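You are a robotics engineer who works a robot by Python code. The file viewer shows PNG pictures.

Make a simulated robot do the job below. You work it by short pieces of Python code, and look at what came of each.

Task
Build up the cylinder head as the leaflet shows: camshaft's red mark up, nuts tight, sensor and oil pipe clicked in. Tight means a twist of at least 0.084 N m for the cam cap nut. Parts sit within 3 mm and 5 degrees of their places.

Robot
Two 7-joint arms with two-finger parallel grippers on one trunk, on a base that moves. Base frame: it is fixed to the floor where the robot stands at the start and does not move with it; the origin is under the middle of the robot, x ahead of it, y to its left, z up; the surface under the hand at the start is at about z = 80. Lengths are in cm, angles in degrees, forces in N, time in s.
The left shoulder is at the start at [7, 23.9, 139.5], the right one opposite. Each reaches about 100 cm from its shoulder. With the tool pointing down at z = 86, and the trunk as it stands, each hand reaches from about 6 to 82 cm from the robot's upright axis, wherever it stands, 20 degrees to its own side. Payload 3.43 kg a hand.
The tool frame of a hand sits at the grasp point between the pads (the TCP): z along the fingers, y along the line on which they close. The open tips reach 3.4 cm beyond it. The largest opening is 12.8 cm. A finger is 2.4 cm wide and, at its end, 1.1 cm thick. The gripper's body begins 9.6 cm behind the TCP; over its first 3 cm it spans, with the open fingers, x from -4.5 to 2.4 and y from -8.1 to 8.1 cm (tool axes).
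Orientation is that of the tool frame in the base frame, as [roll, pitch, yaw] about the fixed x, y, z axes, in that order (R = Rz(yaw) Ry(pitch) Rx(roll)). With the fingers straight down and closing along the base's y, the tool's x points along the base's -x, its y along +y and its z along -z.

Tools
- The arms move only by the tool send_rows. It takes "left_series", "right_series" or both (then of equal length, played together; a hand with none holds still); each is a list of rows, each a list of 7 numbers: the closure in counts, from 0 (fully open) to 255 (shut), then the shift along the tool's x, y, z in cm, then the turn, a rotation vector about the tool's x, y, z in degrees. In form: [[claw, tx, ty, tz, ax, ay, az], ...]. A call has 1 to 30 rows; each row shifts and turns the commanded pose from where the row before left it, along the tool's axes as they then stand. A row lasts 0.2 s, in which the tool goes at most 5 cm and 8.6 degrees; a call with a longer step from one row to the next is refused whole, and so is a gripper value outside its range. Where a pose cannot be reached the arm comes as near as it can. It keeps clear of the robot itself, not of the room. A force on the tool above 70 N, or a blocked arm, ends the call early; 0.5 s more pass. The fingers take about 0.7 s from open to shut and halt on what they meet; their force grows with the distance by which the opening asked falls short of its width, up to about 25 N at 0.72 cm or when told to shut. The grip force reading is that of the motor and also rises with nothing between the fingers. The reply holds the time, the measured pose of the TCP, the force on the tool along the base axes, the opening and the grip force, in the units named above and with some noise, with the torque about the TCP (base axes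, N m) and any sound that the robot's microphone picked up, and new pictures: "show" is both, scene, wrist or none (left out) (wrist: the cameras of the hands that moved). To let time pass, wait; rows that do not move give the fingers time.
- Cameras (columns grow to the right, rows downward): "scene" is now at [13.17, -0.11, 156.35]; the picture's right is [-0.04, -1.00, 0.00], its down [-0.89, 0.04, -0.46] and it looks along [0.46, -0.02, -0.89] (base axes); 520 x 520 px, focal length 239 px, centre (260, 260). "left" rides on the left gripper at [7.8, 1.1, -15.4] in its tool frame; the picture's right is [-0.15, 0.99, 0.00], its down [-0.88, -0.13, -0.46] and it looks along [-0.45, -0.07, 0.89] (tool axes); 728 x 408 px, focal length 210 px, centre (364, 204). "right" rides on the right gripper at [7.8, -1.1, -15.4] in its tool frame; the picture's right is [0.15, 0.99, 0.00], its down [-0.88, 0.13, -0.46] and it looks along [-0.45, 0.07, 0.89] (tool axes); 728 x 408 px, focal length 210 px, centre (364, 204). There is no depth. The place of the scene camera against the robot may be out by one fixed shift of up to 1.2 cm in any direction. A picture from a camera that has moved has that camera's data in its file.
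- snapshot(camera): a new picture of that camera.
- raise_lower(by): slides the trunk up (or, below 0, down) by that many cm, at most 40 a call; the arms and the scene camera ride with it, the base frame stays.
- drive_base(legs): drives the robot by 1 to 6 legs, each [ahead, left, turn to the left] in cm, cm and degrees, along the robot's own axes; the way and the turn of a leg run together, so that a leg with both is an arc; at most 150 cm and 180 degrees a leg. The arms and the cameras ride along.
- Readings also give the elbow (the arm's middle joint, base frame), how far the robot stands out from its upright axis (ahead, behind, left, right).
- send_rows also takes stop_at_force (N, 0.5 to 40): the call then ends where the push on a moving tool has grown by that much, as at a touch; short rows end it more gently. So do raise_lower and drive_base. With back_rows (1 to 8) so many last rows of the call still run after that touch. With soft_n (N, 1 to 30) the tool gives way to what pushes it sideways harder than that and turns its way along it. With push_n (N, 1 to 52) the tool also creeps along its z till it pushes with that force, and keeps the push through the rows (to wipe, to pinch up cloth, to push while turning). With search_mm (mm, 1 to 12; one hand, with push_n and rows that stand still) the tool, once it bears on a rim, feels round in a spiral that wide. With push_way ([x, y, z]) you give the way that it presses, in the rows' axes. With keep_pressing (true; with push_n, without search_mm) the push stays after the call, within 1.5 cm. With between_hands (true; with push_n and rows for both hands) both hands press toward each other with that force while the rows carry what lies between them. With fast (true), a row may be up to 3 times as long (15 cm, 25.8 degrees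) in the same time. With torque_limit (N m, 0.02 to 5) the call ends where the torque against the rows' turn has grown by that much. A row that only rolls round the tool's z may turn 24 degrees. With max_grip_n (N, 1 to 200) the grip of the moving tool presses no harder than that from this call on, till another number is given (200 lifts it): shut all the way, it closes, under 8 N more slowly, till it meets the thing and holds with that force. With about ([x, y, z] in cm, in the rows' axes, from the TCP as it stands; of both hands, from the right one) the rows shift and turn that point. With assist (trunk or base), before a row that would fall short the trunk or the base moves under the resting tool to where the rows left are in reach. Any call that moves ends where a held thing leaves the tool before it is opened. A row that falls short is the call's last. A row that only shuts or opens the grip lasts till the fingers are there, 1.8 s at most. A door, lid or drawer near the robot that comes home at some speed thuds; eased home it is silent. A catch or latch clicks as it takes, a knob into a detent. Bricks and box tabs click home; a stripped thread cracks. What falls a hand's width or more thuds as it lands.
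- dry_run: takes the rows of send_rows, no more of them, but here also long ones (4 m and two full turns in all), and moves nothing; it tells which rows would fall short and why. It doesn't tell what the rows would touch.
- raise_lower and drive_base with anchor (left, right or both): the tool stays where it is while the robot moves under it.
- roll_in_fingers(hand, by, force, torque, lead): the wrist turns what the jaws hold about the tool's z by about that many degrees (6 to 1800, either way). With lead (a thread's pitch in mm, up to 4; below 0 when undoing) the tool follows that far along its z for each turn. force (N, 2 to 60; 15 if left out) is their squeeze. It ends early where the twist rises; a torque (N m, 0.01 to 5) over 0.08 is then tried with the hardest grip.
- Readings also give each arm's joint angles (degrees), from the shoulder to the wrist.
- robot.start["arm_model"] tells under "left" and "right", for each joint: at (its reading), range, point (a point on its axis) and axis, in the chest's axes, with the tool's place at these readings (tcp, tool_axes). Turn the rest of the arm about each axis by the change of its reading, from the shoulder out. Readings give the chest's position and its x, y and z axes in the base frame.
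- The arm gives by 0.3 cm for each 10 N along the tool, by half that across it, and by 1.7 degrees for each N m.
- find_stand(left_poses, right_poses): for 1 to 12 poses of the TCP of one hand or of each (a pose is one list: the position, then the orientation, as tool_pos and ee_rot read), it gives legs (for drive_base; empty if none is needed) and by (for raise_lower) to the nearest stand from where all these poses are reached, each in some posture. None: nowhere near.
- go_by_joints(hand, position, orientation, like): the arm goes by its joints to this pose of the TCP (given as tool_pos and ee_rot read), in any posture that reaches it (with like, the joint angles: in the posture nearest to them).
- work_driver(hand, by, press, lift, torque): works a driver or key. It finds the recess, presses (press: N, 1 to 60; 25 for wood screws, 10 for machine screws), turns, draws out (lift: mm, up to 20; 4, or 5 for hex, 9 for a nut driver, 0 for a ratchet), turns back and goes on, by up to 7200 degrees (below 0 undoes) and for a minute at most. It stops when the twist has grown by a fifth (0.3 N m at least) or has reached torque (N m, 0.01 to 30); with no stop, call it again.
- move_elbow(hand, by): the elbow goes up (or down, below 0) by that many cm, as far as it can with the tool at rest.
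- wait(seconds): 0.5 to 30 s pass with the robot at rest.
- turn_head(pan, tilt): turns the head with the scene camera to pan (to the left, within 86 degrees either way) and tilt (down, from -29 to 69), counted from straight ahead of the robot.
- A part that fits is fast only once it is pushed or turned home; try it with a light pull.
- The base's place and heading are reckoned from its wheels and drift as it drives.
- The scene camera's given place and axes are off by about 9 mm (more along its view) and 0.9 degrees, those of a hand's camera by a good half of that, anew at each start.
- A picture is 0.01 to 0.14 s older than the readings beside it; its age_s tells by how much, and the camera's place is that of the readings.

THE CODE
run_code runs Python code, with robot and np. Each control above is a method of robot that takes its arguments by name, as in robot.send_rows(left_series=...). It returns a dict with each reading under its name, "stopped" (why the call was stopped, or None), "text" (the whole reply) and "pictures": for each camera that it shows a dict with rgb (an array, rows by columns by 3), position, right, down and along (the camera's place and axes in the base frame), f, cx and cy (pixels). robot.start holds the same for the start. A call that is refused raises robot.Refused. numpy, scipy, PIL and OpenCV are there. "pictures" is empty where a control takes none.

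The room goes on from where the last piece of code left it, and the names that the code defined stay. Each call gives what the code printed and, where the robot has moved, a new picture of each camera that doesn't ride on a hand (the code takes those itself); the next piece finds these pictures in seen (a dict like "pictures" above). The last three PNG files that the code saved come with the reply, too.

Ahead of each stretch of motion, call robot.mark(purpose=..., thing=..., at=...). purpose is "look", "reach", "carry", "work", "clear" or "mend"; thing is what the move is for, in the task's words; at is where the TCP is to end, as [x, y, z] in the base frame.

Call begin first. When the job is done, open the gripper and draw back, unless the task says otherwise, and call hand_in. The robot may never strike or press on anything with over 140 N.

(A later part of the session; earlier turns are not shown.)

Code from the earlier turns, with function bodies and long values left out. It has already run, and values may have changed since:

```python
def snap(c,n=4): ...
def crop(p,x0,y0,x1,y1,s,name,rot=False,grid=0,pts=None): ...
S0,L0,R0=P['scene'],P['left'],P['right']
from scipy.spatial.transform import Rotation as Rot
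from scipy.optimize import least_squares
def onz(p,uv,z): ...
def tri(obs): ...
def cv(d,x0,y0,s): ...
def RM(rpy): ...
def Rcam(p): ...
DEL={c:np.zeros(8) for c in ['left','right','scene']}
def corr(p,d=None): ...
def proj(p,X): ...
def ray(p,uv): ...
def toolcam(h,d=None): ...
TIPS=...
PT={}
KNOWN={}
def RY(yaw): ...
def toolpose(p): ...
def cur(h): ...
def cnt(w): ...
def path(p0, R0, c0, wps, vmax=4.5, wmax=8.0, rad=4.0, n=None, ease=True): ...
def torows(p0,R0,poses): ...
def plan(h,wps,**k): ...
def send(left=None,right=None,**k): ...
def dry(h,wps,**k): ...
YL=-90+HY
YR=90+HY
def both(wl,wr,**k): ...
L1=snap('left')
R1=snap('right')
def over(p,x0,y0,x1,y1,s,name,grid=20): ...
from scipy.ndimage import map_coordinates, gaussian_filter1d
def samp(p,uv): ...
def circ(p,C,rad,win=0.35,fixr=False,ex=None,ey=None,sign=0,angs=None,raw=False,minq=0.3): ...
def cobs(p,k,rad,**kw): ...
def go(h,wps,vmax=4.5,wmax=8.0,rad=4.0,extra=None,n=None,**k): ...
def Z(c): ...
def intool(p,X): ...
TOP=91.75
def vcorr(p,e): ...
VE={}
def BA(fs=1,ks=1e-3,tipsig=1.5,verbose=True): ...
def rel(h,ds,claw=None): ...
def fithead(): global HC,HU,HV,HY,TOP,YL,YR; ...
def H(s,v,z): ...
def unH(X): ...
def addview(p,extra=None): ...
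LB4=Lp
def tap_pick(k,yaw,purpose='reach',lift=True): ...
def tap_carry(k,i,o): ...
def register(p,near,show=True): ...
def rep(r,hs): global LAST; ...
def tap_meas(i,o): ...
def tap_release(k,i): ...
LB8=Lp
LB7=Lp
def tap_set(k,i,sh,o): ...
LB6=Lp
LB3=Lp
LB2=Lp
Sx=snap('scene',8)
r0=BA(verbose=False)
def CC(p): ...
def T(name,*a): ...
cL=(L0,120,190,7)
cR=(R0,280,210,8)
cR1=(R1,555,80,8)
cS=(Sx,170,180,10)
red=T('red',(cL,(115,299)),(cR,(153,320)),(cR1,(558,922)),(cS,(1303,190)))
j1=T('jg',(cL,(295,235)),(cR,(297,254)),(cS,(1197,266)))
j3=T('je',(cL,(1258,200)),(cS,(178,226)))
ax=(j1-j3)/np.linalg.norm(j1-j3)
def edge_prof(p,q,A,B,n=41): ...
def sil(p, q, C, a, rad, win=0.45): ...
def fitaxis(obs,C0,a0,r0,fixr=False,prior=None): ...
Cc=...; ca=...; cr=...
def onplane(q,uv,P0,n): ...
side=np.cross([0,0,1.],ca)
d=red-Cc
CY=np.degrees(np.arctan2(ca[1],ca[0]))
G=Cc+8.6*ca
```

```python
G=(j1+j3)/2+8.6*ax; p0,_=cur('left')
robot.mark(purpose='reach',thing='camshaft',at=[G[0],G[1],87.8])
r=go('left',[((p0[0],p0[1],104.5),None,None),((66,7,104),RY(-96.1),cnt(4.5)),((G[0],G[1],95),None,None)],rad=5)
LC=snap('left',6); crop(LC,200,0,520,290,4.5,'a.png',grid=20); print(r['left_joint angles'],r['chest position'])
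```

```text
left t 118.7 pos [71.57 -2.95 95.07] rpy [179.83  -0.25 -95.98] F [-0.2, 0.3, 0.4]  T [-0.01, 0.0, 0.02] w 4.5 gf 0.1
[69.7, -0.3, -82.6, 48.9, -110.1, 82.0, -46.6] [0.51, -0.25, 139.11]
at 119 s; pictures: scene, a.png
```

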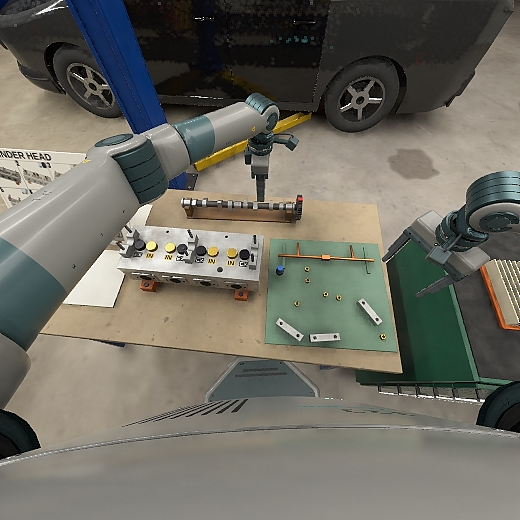

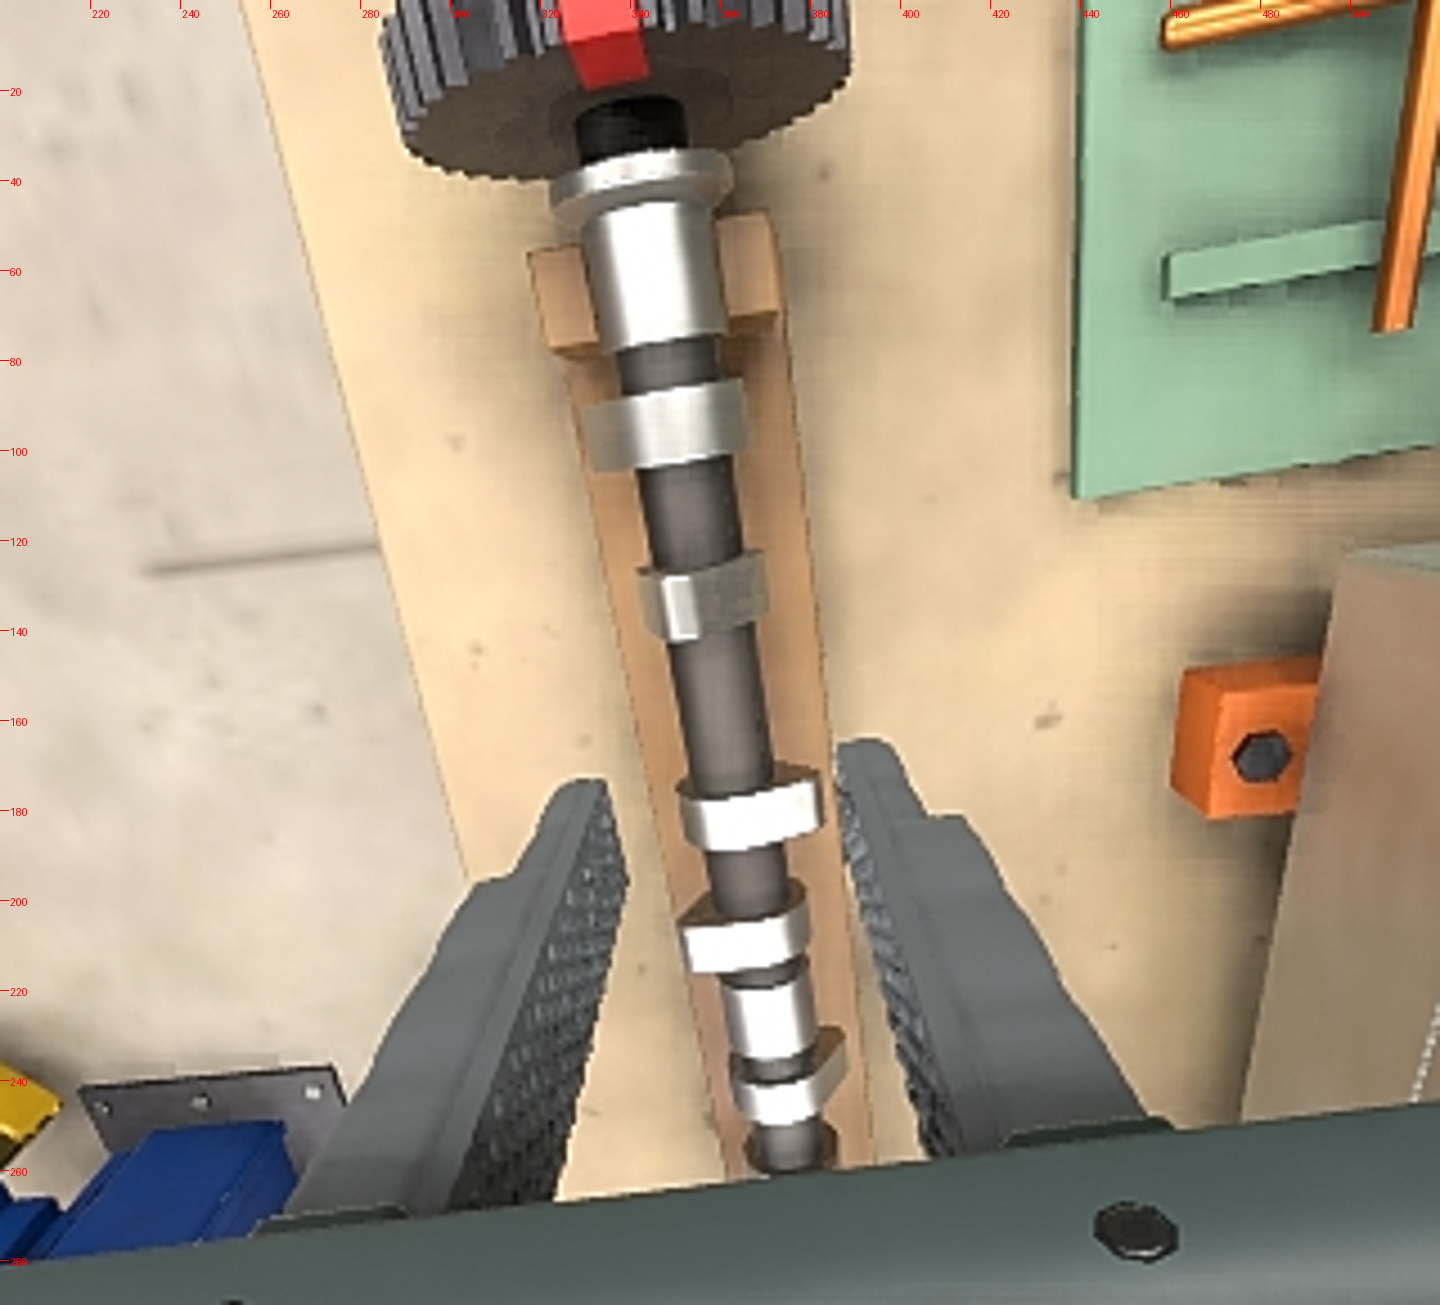

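```python
Cc=(j1+j3)/2; ca=ax.copy(); cr=1.0
for it in range(3):
    obs=[]
    for p,ss in [(LC,[14.4,13.8,13.2,10.6,10,9.2,8.4,7.8,4.6]),(L0,[9.2]),(R0,[9.2,-9.2]),(R1,[9.2]),(Sx,[9.2,-9.2]),(LB6,[9.2,-9.2,4.6,-4.6]),(LB3,[-9.2,-13.8,-4.6]),(LB8,[13.8,9.2])]:
        for s in ss:
            o_=sil(p,CC(p),Cc+s*ca,ca,cr,win=.3); obs+=o_*(3 if p is LC else 1)
    Cc,ca,cr,e=fitaxis(obs,Cc,ca,cr,prior=np.array([0,0,0,50.])); print(len(obs),Cc,ca.round(4).tolist(),cr,e)
side=np.cross([0,0,1.],ca); q=corr(LC)
def ac(X): d=X-Cc; return np.array([d@ca,d@side,d[2]])
for nm,uv,h in [('j in',(668,338),1.2),('j out',(655,202),1.2),('collar in',(645,180),1.6),('collar out',(640,149),1.6),('lobe4 in',(745,850),1.4),('lobe4 out',(738,792),1.4),('jm out',(765,985),1.2),('jm in',(775,1057),1.2)]:
    print(nm,ac(onz(q,(200+uv[0]/4.5,uv[1]/4.5),Cc[2]+h)))
for sp in [21.1,21.3]:
  for uv in [(601,35),(617,84),(383,36),(850,30),(848,72),(405,140)]:
    print(sp,uv,ac(onplane(q,(200+uv[0]/4.5,uv[1]/4.5),Cc+sp*ca,ca)))
print('red',ac(red))
for (p,x0,y0,s),sp,uvs in [(cR1,22.55,[(388,897),(512,945)]),(cL,21.05,[(190,263),(135,304)])]:
    for uv in uvs: print(p['cam'],ac(onplane(CC(p),(x0+uv[0]/s,y0+uv[1]/s),Cc+sp*ca,ca)))
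```

```text
84 [72.5   5.44 85.75] [-0.1015, -0.9948, 0.0005] 1.112004680276185 0.019399404250412422
84 [72.51  5.44 85.65] [-0.102, -0.9948, 0.0004] 1.1266733264434894 0.01681706001564076
84 [72.5   5.44 85.65] [-0.1018, -0.9948, 0.0003] 1.1263416260636039 0.017325353953570932
j in [17.23 -0.15  1.2 ]
j out [19.52 -0.31  1.2 ]
collar in [19.81 -0.2   1.6 ]
collar out [20.29 -0.2   1.6 ]
lobe4 in [ 5.61 -0.07  1.4 ]
lobe4 out [ 7.23 -0.12  1.4 ]
jm out [ 1.31 -0.02  1.2 ]
jm in [-1.21  0.03  1.2 ]
21.1 (601, 35) [21.1   0.    4.67]
21.1 (617, 84) [21.1  -0.    2.32]
21.1 (383, 36) [21.1   3.04  6.19]
21.1 (850, 30) [21.1  -4.15  2.77]
21.1 (848, 72) [21.1  -4.37  0.51]
21.1 (405, 140) [21.1   4.19  1.49]
21.3 (601, 35) [21.3   0.04  4.  ]
21.3 (617, 84) [21.3   0.04  1.56]
21.3 (383, 36) [21.3   3.18  5.57]
21.3 (850, 30) [21.3  -4.25  2.03]
21.3 (848, 72) [21.3  -4.48 -0.32]
21.3 (405, 140) [21.3   4.37  0.7 ]
red [21.8   0.11  4.32]
right [22.55  0.19  2.01]
right [22.55  0.15  4.28]
left [21.05 -0.01  2.12]
left [21.05  0.22  4.41]
at 119 s; pictures: none, as the robot has not moved
```

```python
CY=np.degrees(np.arctan2(ca[1],ca[0])); SG=8.65
G=Cc+(SG+.03)*ca+[0,0,1.95]
r=go('left',[(G,RY(CY),cnt(4.0))],vmax=3,extra=[Z(cnt(4.0))]); 
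Lg=snap('left'); print(intool(Lg,Cc+SG*ca))
crop(Lg,250,0,480,290,4,'a.png',grid=20)
```

```text
left t 121.6 pos [71.75 -3.32 87.47] rpy [-179.59    0.09  -95.95] F [0.5, -0.1, -0.7]  T [-0.01, 0.03, -0.02] w 3.99 gf 0.1
[-0.14  0.16  1.81]
at 122 s; pictures: scene, a.png
```

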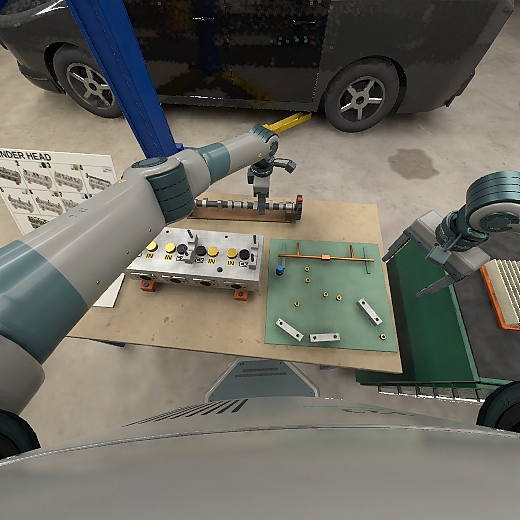

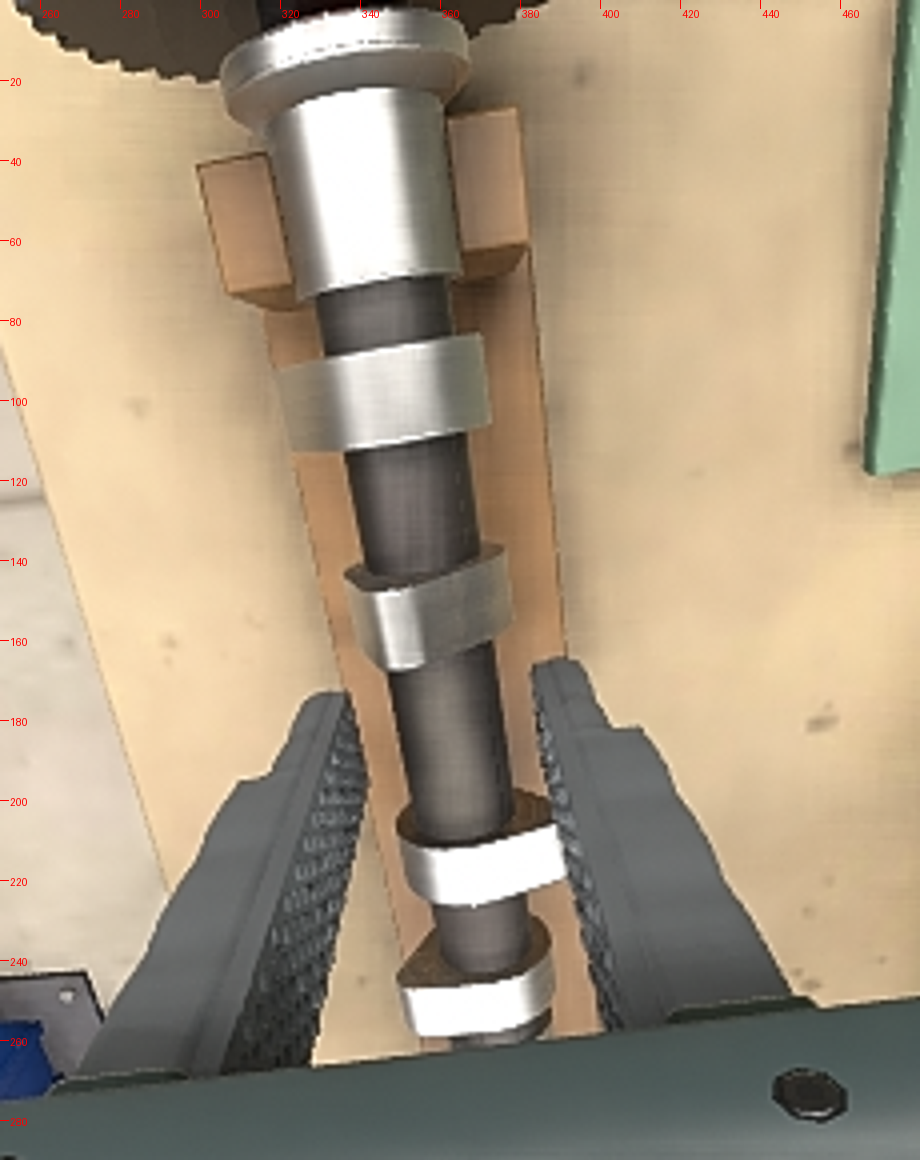

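```python
def shaft_in_hand(p,C0,a0,ss=(14.4,13.8,13.2,10.6,10.2,16.8)):
    q=toolcam('left'); C,a=np.array(C0,float),np.array(a0,float)
    for it in range(3):
        obs=[]
        for s in ss: obs+=sil(p,q,C+s*a,a,1.12,win=.25)
        e1=np.array([0,1.,0]);e2=np.array([0,0,1.])
        def f(x):
            aa=a+x[1]*e1+x[3]*e2;aa/=np.linalg.norm(aa);CC_=C+12*a+x[0]*e1+x[2]*e2;o_=[]
            for o,d,sg,g in obs:
                n=np.cross(aa,d);n/=np.linalg.norm(n);o_.append((o-CC_)@n-sg*1.12)
            return np.r_[o_,x[2]*.05,x[3]*.5]
        x=least_squares(f,np.zeros(4),loss='cauchy',f_scale=.03).x
        M=C+12*a+x[0]*e1+x[2]*e2; a=a+x[1]*e1+x[3]*e2;a/=np.linalg.norm(a);C=M-12*a
    return C,a
t,R=toolpose(Lg); Ch,ah=shaft_in_hand(Lg,R.T@(Cc-t),R.T@ca); print(Ch,ah.round(4).tolist(),Ch+8.75*ah)
dy=float((Ch+8.75*ah)[1])
r=send(left=[[cnt(4.0),-0.1,dy,0,0,0,0],Z(255),Z(255),Z(255)])
Lg2=snap('left')
robot.mark(purpose='carry',thing='camshaft',at=list(H(8.7,0,97.2)))
r=send(left=rel('left',[(0,0,.3),(0,0,.5),(0,0,.5),(0,0,.4)])+[Z(255)]*3)
Lg3=snap('left'); Sy=snap('scene')
crop(np.concatenate([Lg2['rgb'][:,260:460],Lg3['rgb'][:,260:460]],1),0,0,400,290,3.5,'a.png'); crop(Sy,170,160,320,240,10,'b.png',grid=10)
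```

```text
[-8.78  0.23  1.45] [0.9994, -0.0082, 0.0348] [-0.04  0.16  1.76]
left t 122.6 pos [71.69 -3.17 87.54] rpy [-179.56    0.19  -95.97] F [3.1, -0.9, 1.4] [2.35, -0.83, 1.91] T [0.01, -0.05, -0.02] w 2.27 gf 25.1
left t 124.2 pos [71.61 -3.07 89.08] rpy [-179.75    0.4   -96.27] F [0.8, -0.1, -18.3] [0.61, -0.05, -18.15] T [-0.05, 0.0, -0.24] w 2.27 gf 25.1
at 124 s; pictures: scene, a.png, b.png
```

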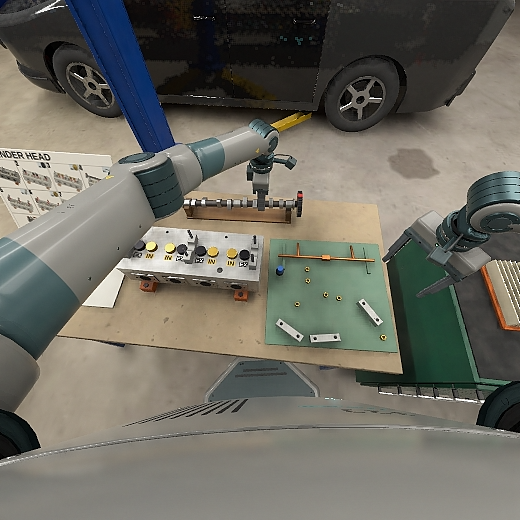

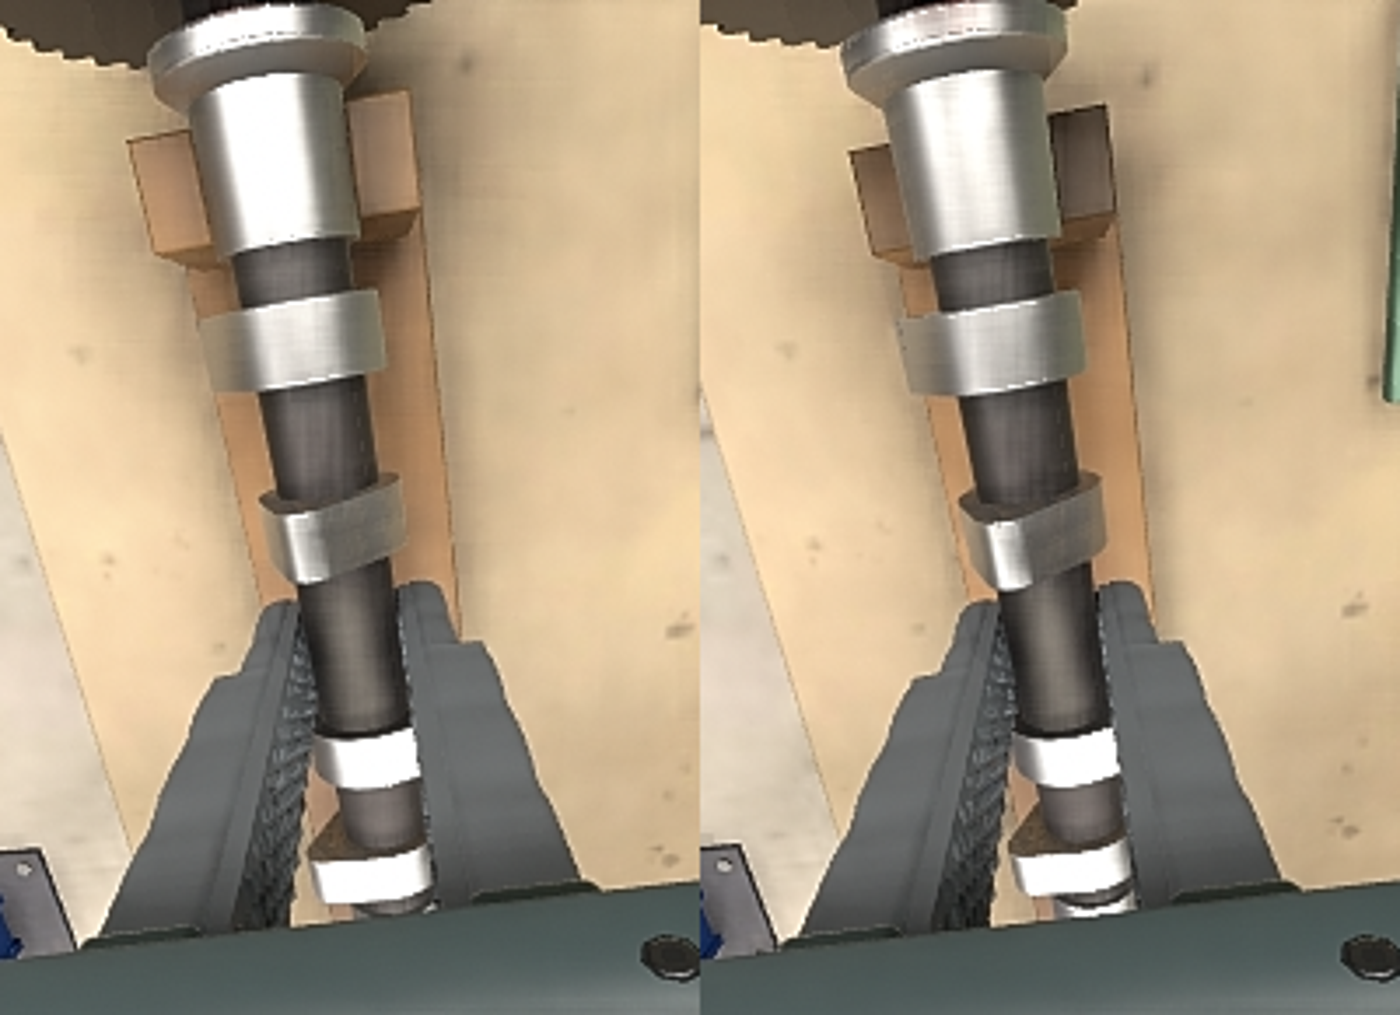

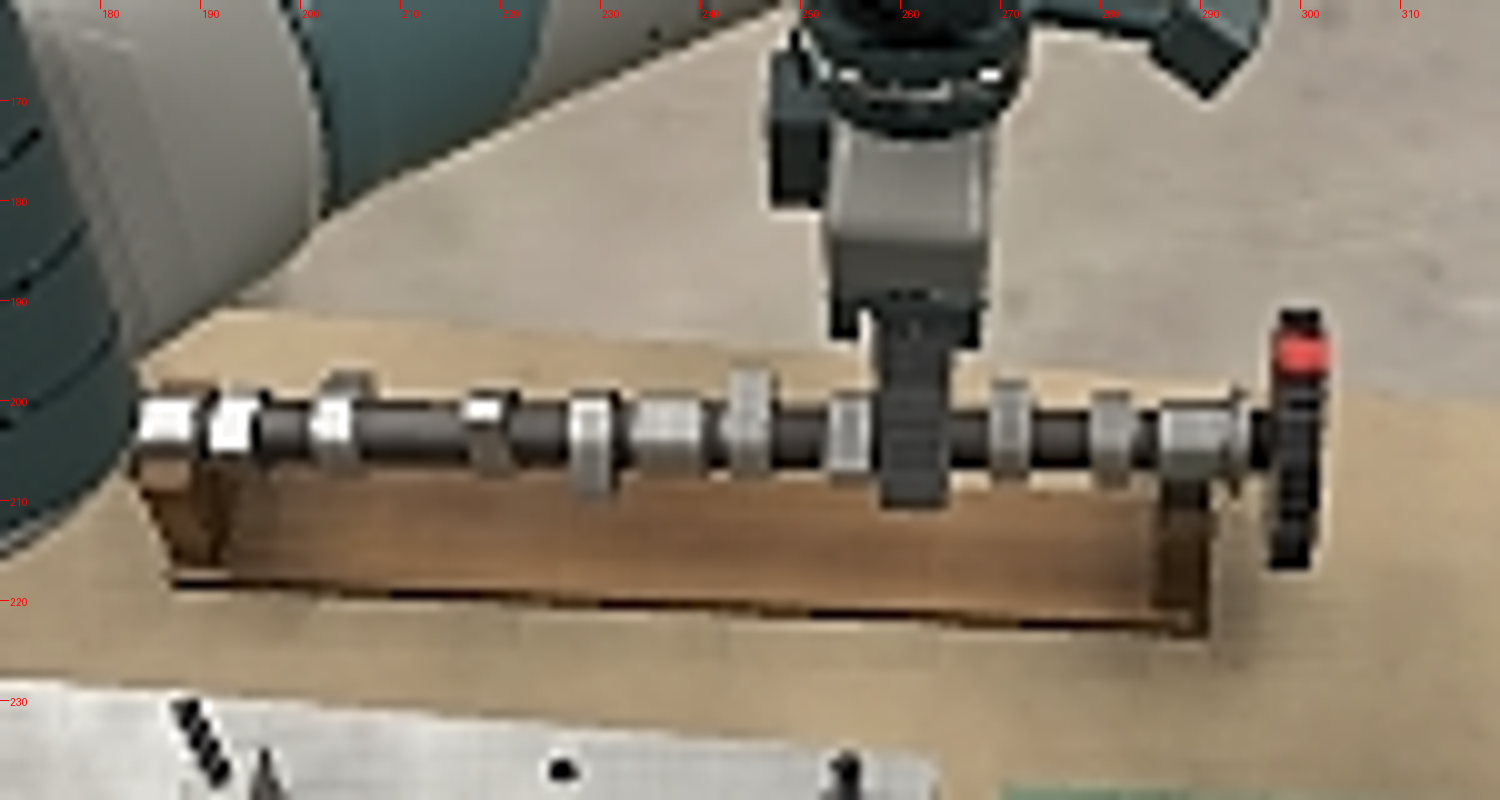

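```python
robot.mark(purpose='mend',thing='camshaft',at=[71.65,-3.1,87.55])
r=send(left=rel('left',[(0,0,-.4),(0,0,-.4)]))
print(r['text'])
crop(Lg,290,0,410,140,9,'a.png',grid=10); crop(Lg,320,130,420,275,9,'b.png',grid=10); crop(LC,330,160,410,265,11,'c.png',grid=10)
```

```text
left t 125.1 pos [71.6  -3.18 88.35] rpy [-179.94    0.33  -95.97] F [0.9, -1.3, -17.0]  T [0.03, -0.03, -0.21] w 2.27 gf 24.6
t: 125.1
left_tool_pos: [71.61, -3.09, 88.21]
left_ee_rot: [179.8, 0.4, -96.0]
left_ft_force: [0.9, -1.3, -17.0]
left_wrist_torque: [0.03, -0.03, -0.21]
left_grip_width: 2.27
left_finger_force: 24.6
left_joint angles: [65.6, -4.3, -84.8, 38.7, -111.3, 75.5, -51.2]
left_elbow: [45.55, 17.29, 121.61]
right_tool_pos: [37.0, -36.3, 102.03]
right_ee_rot: [180.0, 0.1, 118.9]
right_ft_force: [-0.6, 1.0, 0.8]
right_wrist_torque: [-0.03, -0.02, 0.03]
right_grip_width: 10.06
right_finger_force: 0.0
right_joint angles: [61.4, 75.4, -84.8, 138.5, -112.3, 80.7, -54.3]
right_elbow: [19.07, -64.66, 132.84]
left joints allow a turn about the tool's z of: [120.0, -230.0]
trunk travel left (down, up): [-87.3, 6.7]
robot x, y, heading: [0.18, 0.28, -0.0]
stands out: [78.3, 29.9, 30.1, 72.0]
chest position: [0.72, -0.24, 139.06]
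chest axes: [[1.0, -0.0001, -0.0058], [0.0002, 1.0, 0.0022], [0.0058, -0.0022, 1.0]]
head pan, tilt: [-2.5, 62.2]
at 125 s; pictures: scene, a.png, b.png, c.png
```

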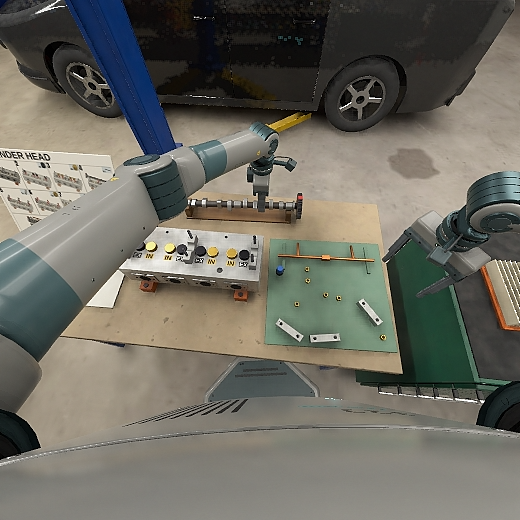

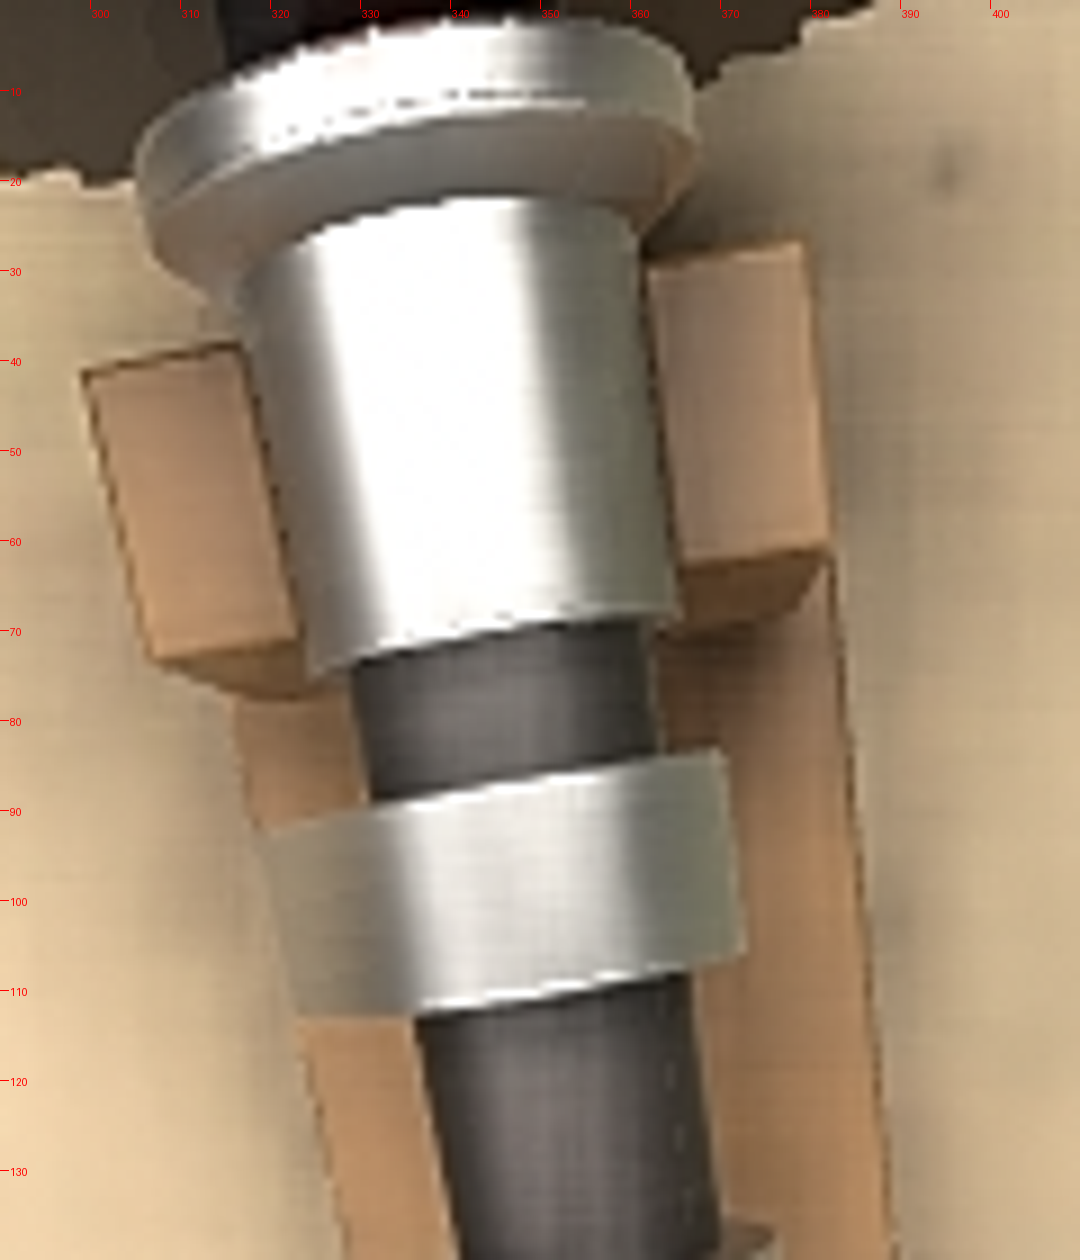

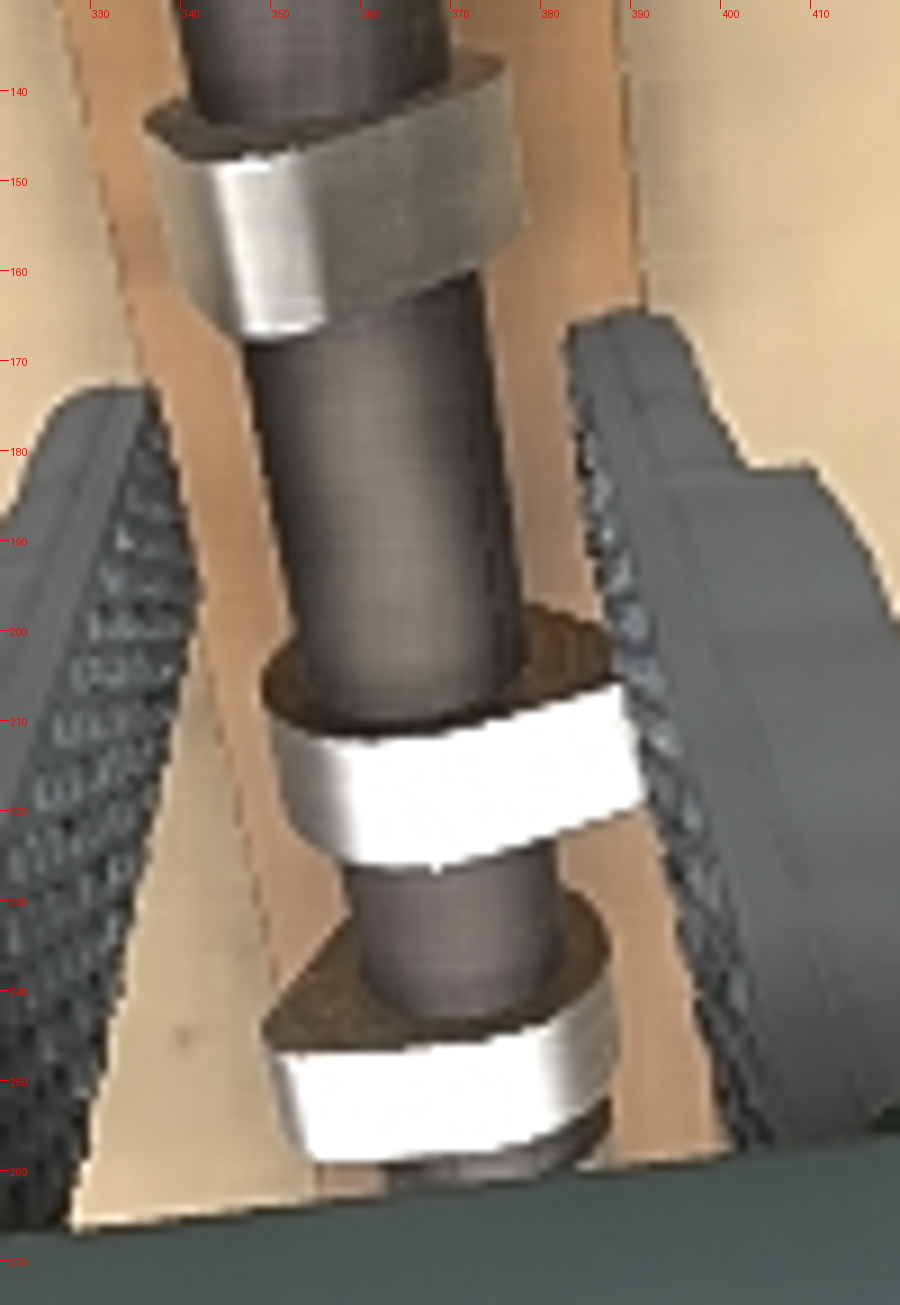

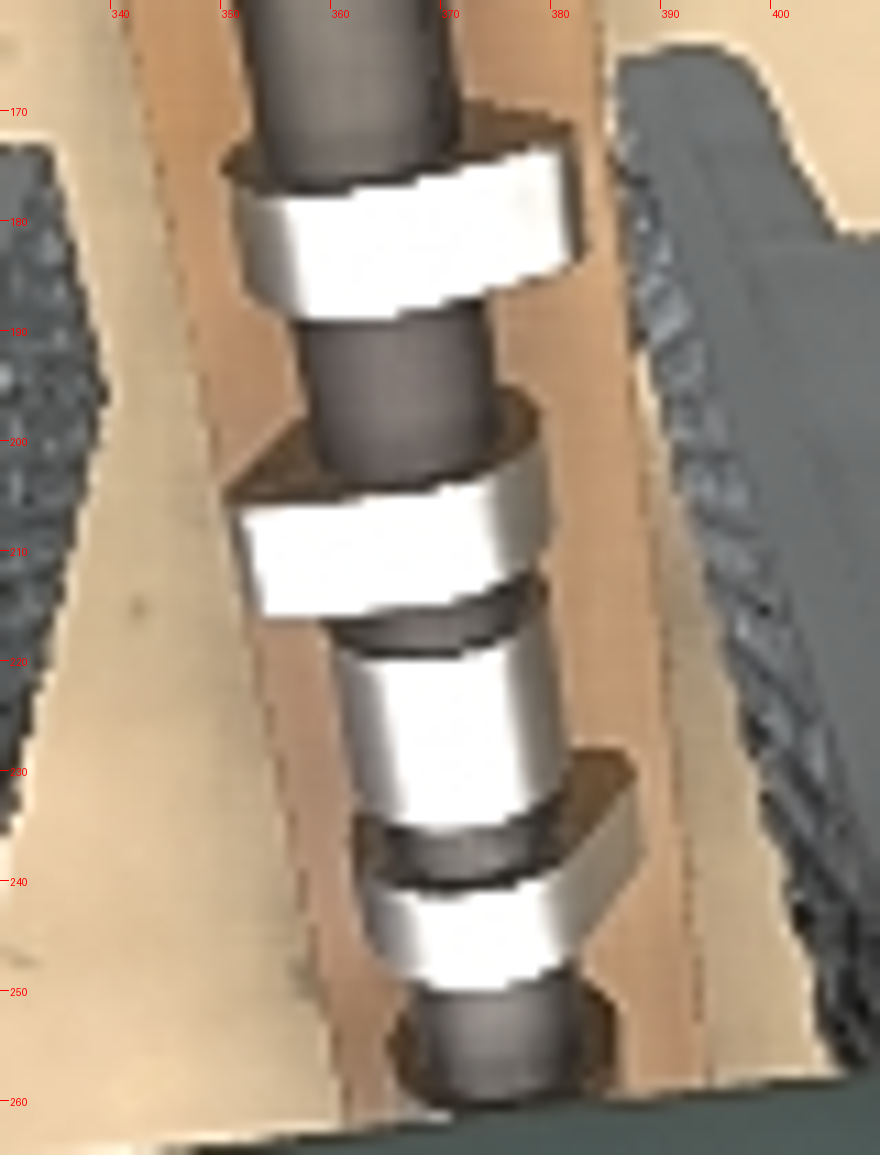

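```python
def vertedge(p,x0,y0,s,top,bot,zb):
    q=CC(p); B=onz(q,(x0+bot[0]/s,y0+bot[1]/s),zb); o,d=ray(q,(x0+top[0]/s,y0+top[1]/s))
    k=(B-o)[:2]@d[:2]/(d[:2]@d[:2]); return B,o+k*d
for a in [(L1,0,0,4.5,(992,443),(1094,441)),(L1,0,0,4.5,(928,280),(1044,303)),(LB6,200,0,4,(290,156),(347,189)),(LB6,200,0,4,(799,57),(776,108)),(LB4,200,0,4,(427,583),(455,558))]:
    B,Tp=vertedge(*a,TOP); print(unH(B),unH(Tp))
print(unH(T('c',((LB7,200,0,4),(373,430)),((LB8,200,0,4),(423,590)),((L0,60,60,5),(270,410)))))
for uv in [(373,430),(826,353),(831,469),(402,538),(521,406),(673,380)]: print(unH(onz(CC(LB7),(200+uv[0]/4,uv[1]/4),94.95)))
q=corr(Lg); t,R=toolpose(Lg)
for nm,x0,y0,uv,h in [('l8 out',290,0,(540,778),1.5),('l8 in',290,0,(555,990),1.5),('l8 R',290,0,(724,750),0),('l8 L',290,0,(268,838),0),('j in',290,0,(500,630),1.3),('j out',290,0,(440,200),1.3),('jR',290,0,(680,612),0),('jL',290,0,(308,680),0),('col L',290,0,(138,190),0),('col R',290,0,(695,120),0),('col in',290,0,(430,112),1.8),('col out',290,0,(420,25),1.8),('l6 out',320,130,(420,735),1.5),('l6 in',320,130,(440,863),1.5),('l6 L',320,130,(262,680),0),('l5 out',320,130,(480,1042),1.5),('l5 in',320,130,(490,1152),1.5),('l5 R',320,130,(612,955),0)]:
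    print(nm,ac(onz(q,(x0+uv[0]/9,y0+uv[1]/9),Cc[2]+h)))
for nm,p,x0,y0,s,uv,sp in [('nose6',LC,330,160,11,(575,135),7.1),('nose5',LC,330,160,11,(224,497),3.5),('nose5',Lg,320,130,9,(262,1030),3.5),('nose4',LC,330,160,11,(632,758),-2.1),('nose7',Lg,320,130,9,(250,160),12.7)]:
    print(nm,ac(onplane(corr(p),(x0+uv[0]/s,y0+uv[1]/s),Cc+sp*ca,ca)))
```

```text
[19.34 -4.19 92.04] [19.34 -4.19 94.89]
[17.37 -4.2  92.04] [17.39 -4.2  94.82]
[-17.45   4.22  92.04] [-17.42   4.24  94.86]
[-17.44  -4.09  92.04] [-17.44  -4.09  94.82]
[-1.01  4.17 92.04] [-1.02  4.17 94.75]
c [50.78 -1.21 95.29] [12.05 -2.14 10.86 -0.34  1.37  9.57]
[-19.39   3.18  95.29]
[-19.38   4.19  94.95]
[-19.39  -4.14  94.95]
[-17.45  -4.13  94.95]
[-17.44   4.21  94.95]
[-19.36   1.4   94.95]
[-19.37  -1.4   94.95]
l8 out [16.31 -0.24  1.5 ]
l8 in [14.96 -0.11  1.5 ]
l8 R [16.34 -1.59  0.  ]
l8 L [16.28  2.    0.  ]
j in [17.23 -0.12  1.3 ]
j out [19.53 -0.18  1.3 ]
jR [17.27 -1.38  0.  ]
jL [17.25  1.44  0.  ]
col L [20.21  1.92  0.  ]
col R [20.01 -1.88  0.  ]
col in [19.82 -0.23  1.8 ]
col out [20.21 -0.25  1.8 ]
l6 out [7.2 0.  1.5]
l6 in [5.78 0.02 1.5 ]
l6 L [7.21 1.58 0.  ]
l5 out [ 3.59 -0.09  1.5 ]
l5 in [ 2.14 -0.01  1.5 ]
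l5 R [ 3.34 -1.55  0.  ]
nose6 [ 7.1  -2.28  0.68]
nose5 [3.5  2.16 0.9 ]
nose5 [3.5  2.21 0.77]
nose4 [-2.1  -2.17 -1.02]
nose7 [12.7   0.53  2.06]
at 125 s; pictures: none, as the robot has not moved
```

```python
def RT(yaw,th):  # th>0: wrist leans away from the camera side (fingers point toward the camera side)
    return RY(yaw)@Rot.from_euler('y',th,degrees=True).as_matrix()
ZS=94.84
for th in (30,25,-30):
    Rp=RT(CY,th); Rq=RT(YR,th); gp=Cc+4.7*ca-Rp[:,2]*1.8; gq=H(4.7,0,ZS)-Rq[:,2]*1.8
    print(th,Rp[:,2],gp,gq)
    dry('left',[(gp+[0,0,4],Rp),(gp,Rp),(gp+[0,0,9],Rp),(gp+[-4,2,20],Rp),((62,8,108),RT(CY+45,th)),((58,12,108),RT(CY+90,th)),((54,18,108),RT(CY+135,th)),(gq+[0,0,10],Rq),(gq,Rq)])
```

```text
30 [-0.05 -0.5  -0.87] [72.12  1.66 87.21] [51.1 22.2 96.4]
every row is in reach
25 [-0.04 -0.42 -0.91] [72.1   1.52 87.29] [51.12 22.34 96.47]
every row is in reach
-30 [ 0.05  0.5  -0.87] [71.93 -0.13 87.21] [51.36 23.98 96.4 ]
left hand would fall short: row 1, 2, 3 (row 1: joint 2 at its end (1 is at the shoulder); short by 1.0 cm and 7.0 degrees; another posture of the arm reaches the last pose; with assist the robot looks for a place from which the rows are in reach)
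at 125 s; pictures: scene
```

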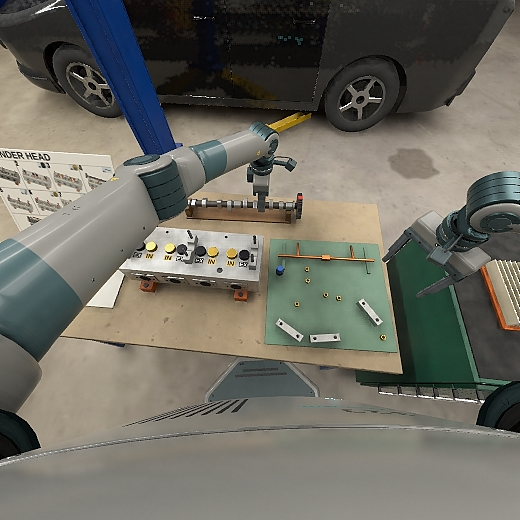

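```python
r=send(left=rel('left',[(0,0,-.35),(0,0,-.3),(0,0,-.2)])+[Z(255)]*2)
assert r['left_mean force'][2]>-8
TH=30; Rp=RT(CY,TH); SG=4.7; gp=Cc+SG*ca-Rp[:,2]*1.8
r=send(left=[Z(cnt(5.8))])
r=go('left',[(gp,Rp,None)],vmax=2,wmax=7)
Lg=snap('left',6); crop(Lg,270,0,460,290,5,'a.png',grid=20,pts=[proj(corr(Lg),Cc+s*ca+[0,0,1.55]) for s in (2.1,3.5,5.7,7.1,14.9,16.3)])
print(intool(Lg,Cc+SG*ca))
```

```text
left t 126.1 pos [71.61 -3.1  87.57] rpy [-179.85    0.25  -95.88] F [2.0, -0.2, -9.1] [1.58, -0.04, -10.98] T [0.07, -0.02, -0.2] w 2.27 gf 25.1
Traceback (most recent call last):
  File "code45", line 3, in <module>
    assert r['left_mean force'][2]>-8
           ^^^^^^^^^^^^^^^^^^^^^^^^^^
AssertionError
at 126 s; pictures: scene
```

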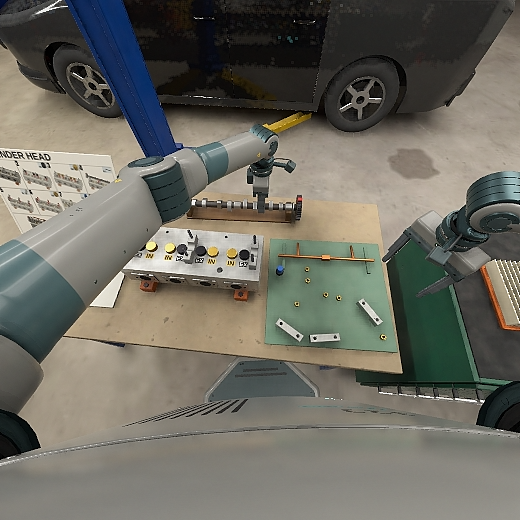

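```python
r=send(left=rel('left',[(0,0,-.2)])+[Z(255),Z(cnt(5.8))])
TH=30; Rp=RT(CY,TH); SG=4.7; gp=Cc+SG*ca-Rp[:,2]*1.8
r=go('left',[(gp,Rp,None)],vmax=2,wmax=7)
Lg=snap('left',6); crop(Lg,270,0,460,290,5,'a.png',grid=20,pts=[proj(corr(Lg),Cc+s*ca+[0,0,1.55]) for s in (2.1,3.5,5.7,7.1,14.9,16.3)])
print(intool(Lg,Cc+SG*ca))
```

```text
left t 127.2 pos [71.67 -3.08 87.23] rpy [179.95   0.45 -95.99] F [0.0, -0.3, 0.7] [0.24, 0.56, -1.77] T [0.0, 0.0, 0.01] w 5.76 gf 0.0
left t 128.9 pos [71.99  1.45 87.31] rpy [-179.64  -30.18  -95.56] F [-0.4, -1.2, -0.1]  T [-0.01, -0.01, -0.02] w 5.76 gf 0.0
[-0.24 -0.09  1.78]
at 129 s; pictures: scene, a.png
```

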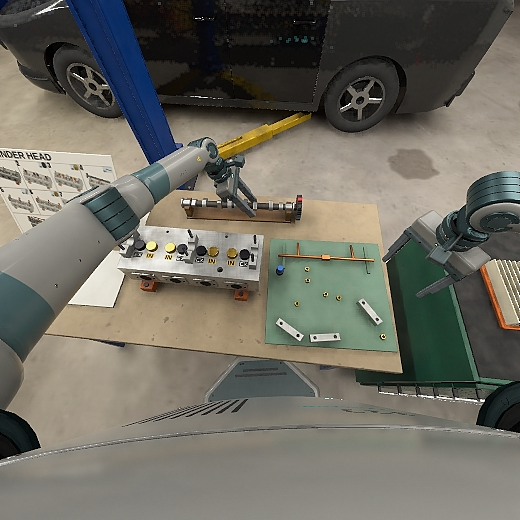

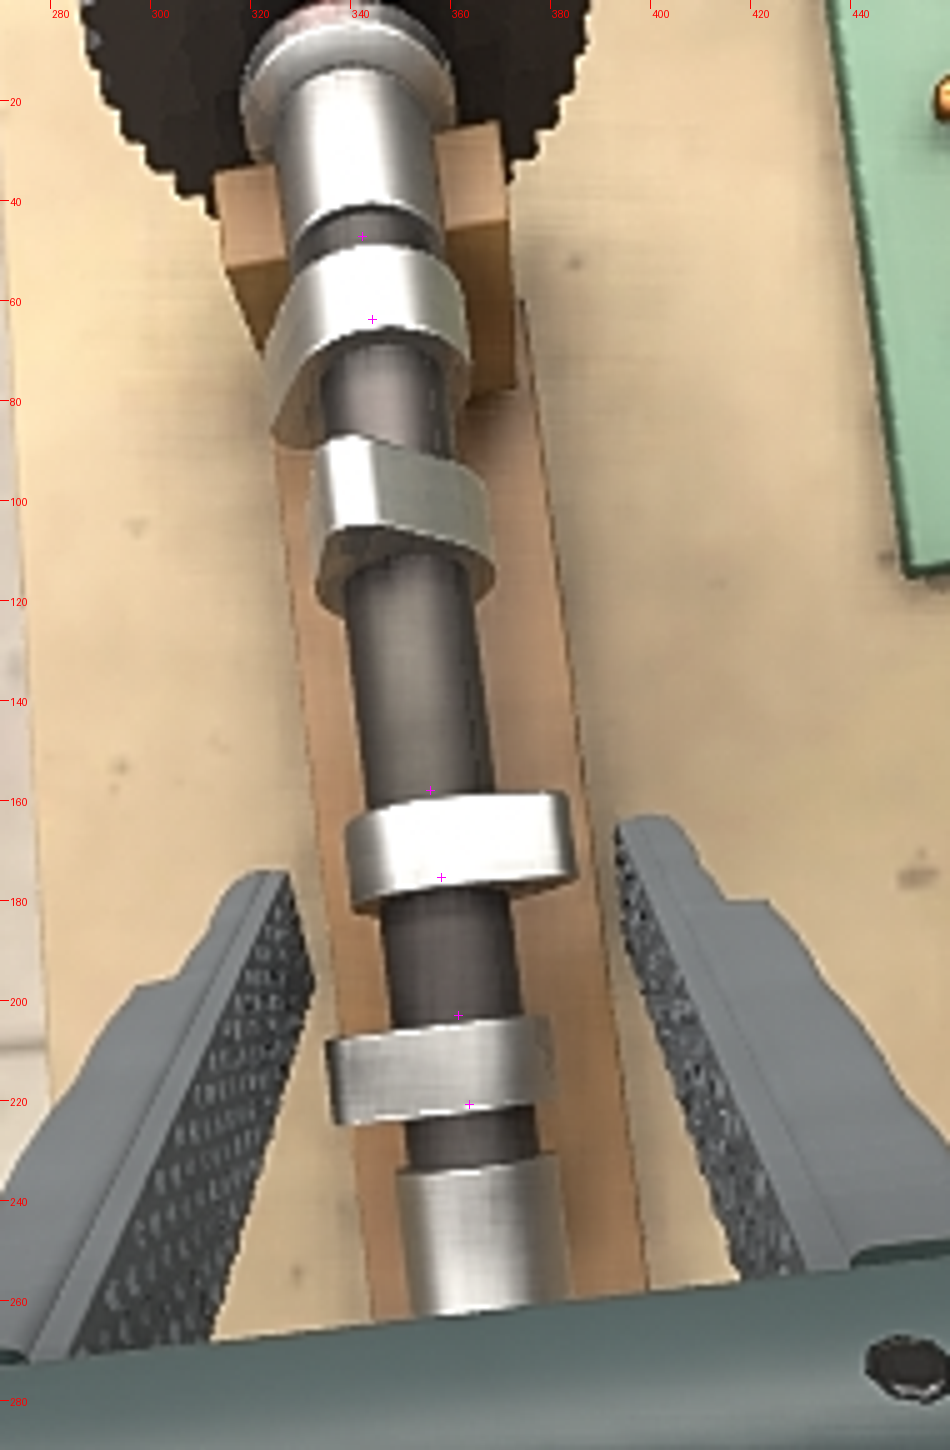

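```python
q=corr(Lg); e=[ac(onz(q,(270+u/5,v/5),Cc[2]+1.55))[0] for u,v in [(438,797),(447,888),(468,1021),(478,1112)]]; print(e)
ds=np.mean(np.array(e)-[7.1,5.7,3.5,2.1]); print(ds)
t,R=toolpose(Lg)
ob=sum([sil(Lg,q,Cc+s*ca,ca,1.12,win=.3) for s in (4.4,4.8,8,9,10)],[])
C2,a2,_,e=fitaxis(ob,Cc+7*ca,ca,1.12,fixr=True,prior=np.array([0,5,1,50.])); print(ac(C2),e)
want=Cc+(4.68+ds)*ca+ac(C2)[1]*side-R[:,2]*1.8; d=want-t; print(d)
r=send(left=rel('left',[d*.5,d*.5]))
Lg=snap('left',4); q=corr(Lg)
crop(Lg,300,130,430,260,7,'a.png',grid=10,pts=[proj(toolcam('left'),[x,y,1.8+x*np.tan(np.radians(-30))*-1*(-1)]) for x in (-1.2,1.2) for y in (-1.55,1.55)])
```

```text
[np.float64(6.985554247252235), np.float64(5.526472741084453), np.float64(3.400514578465708), np.float64(1.9702759395176412)]
-0.1292956234199905
[7.   0.13 0.  ] 0.006776015968432025
[ 0.25  0.35 -0.1 ]
left t 129.7 pos [72.09  1.85 87.14] rpy [-179.73  -30.13  -95.46] F [-0.4, 0.4, -0.2]  T [-0.05, -0.04, 0.02] w 5.76 gf 0.2
at 130 s; pictures: scene, a.png
```

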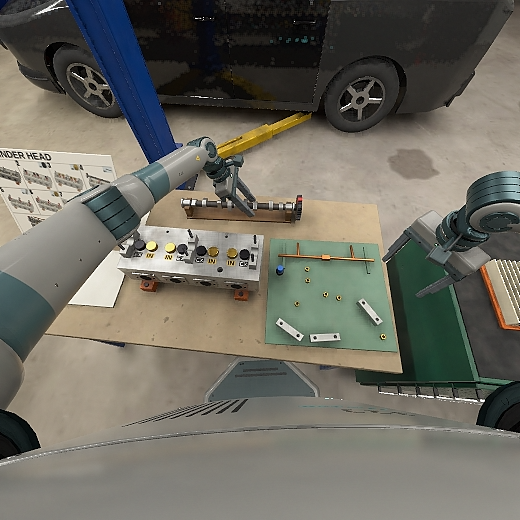

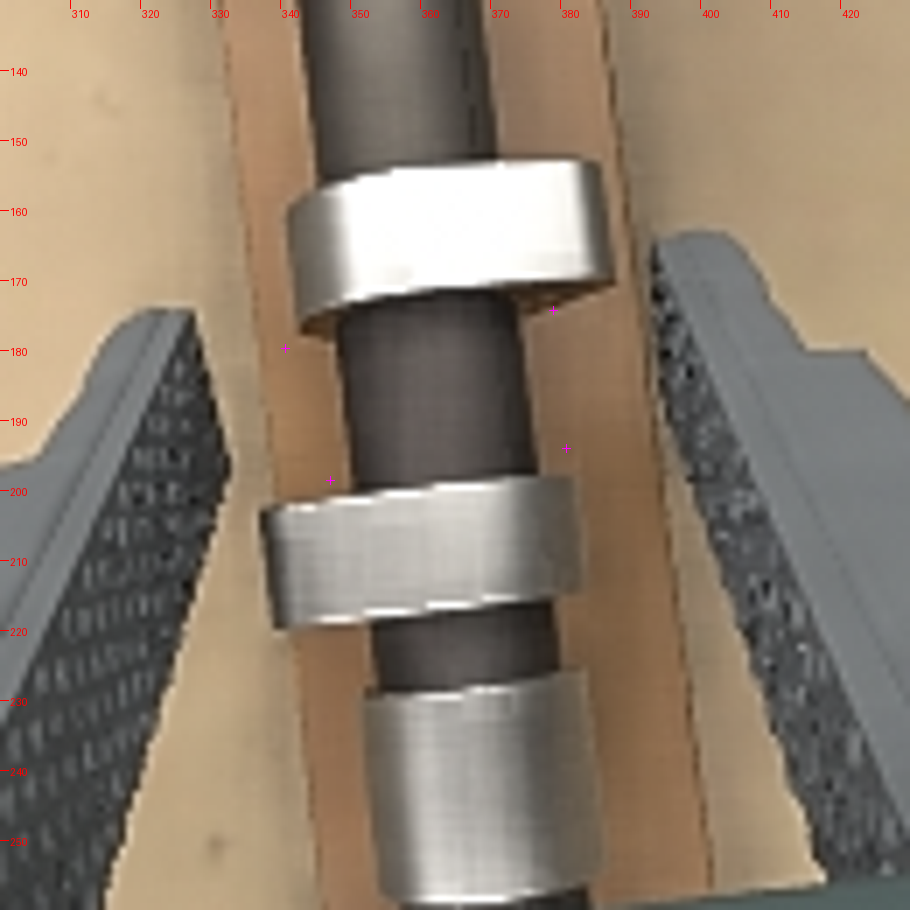

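```python
r=send(left=[Z(cnt(4.6)),Z(255),Z(255),Z(255)])
Lg2=snap('left',4); crop(Lg2,270,0,460,290,4,'a.png',grid=20)
```

```text
left t 131.2 pos [72.09  1.82 87.18] rpy [-179.77  -30.39  -96.62] F [-3.0, 0.3, 1.4] [-1.94, 0.44, 0.32] T [-0.03, 0.06, -0.54] w 4.42 gf 23.5
at 131 s; pictures: scene, a.png
```

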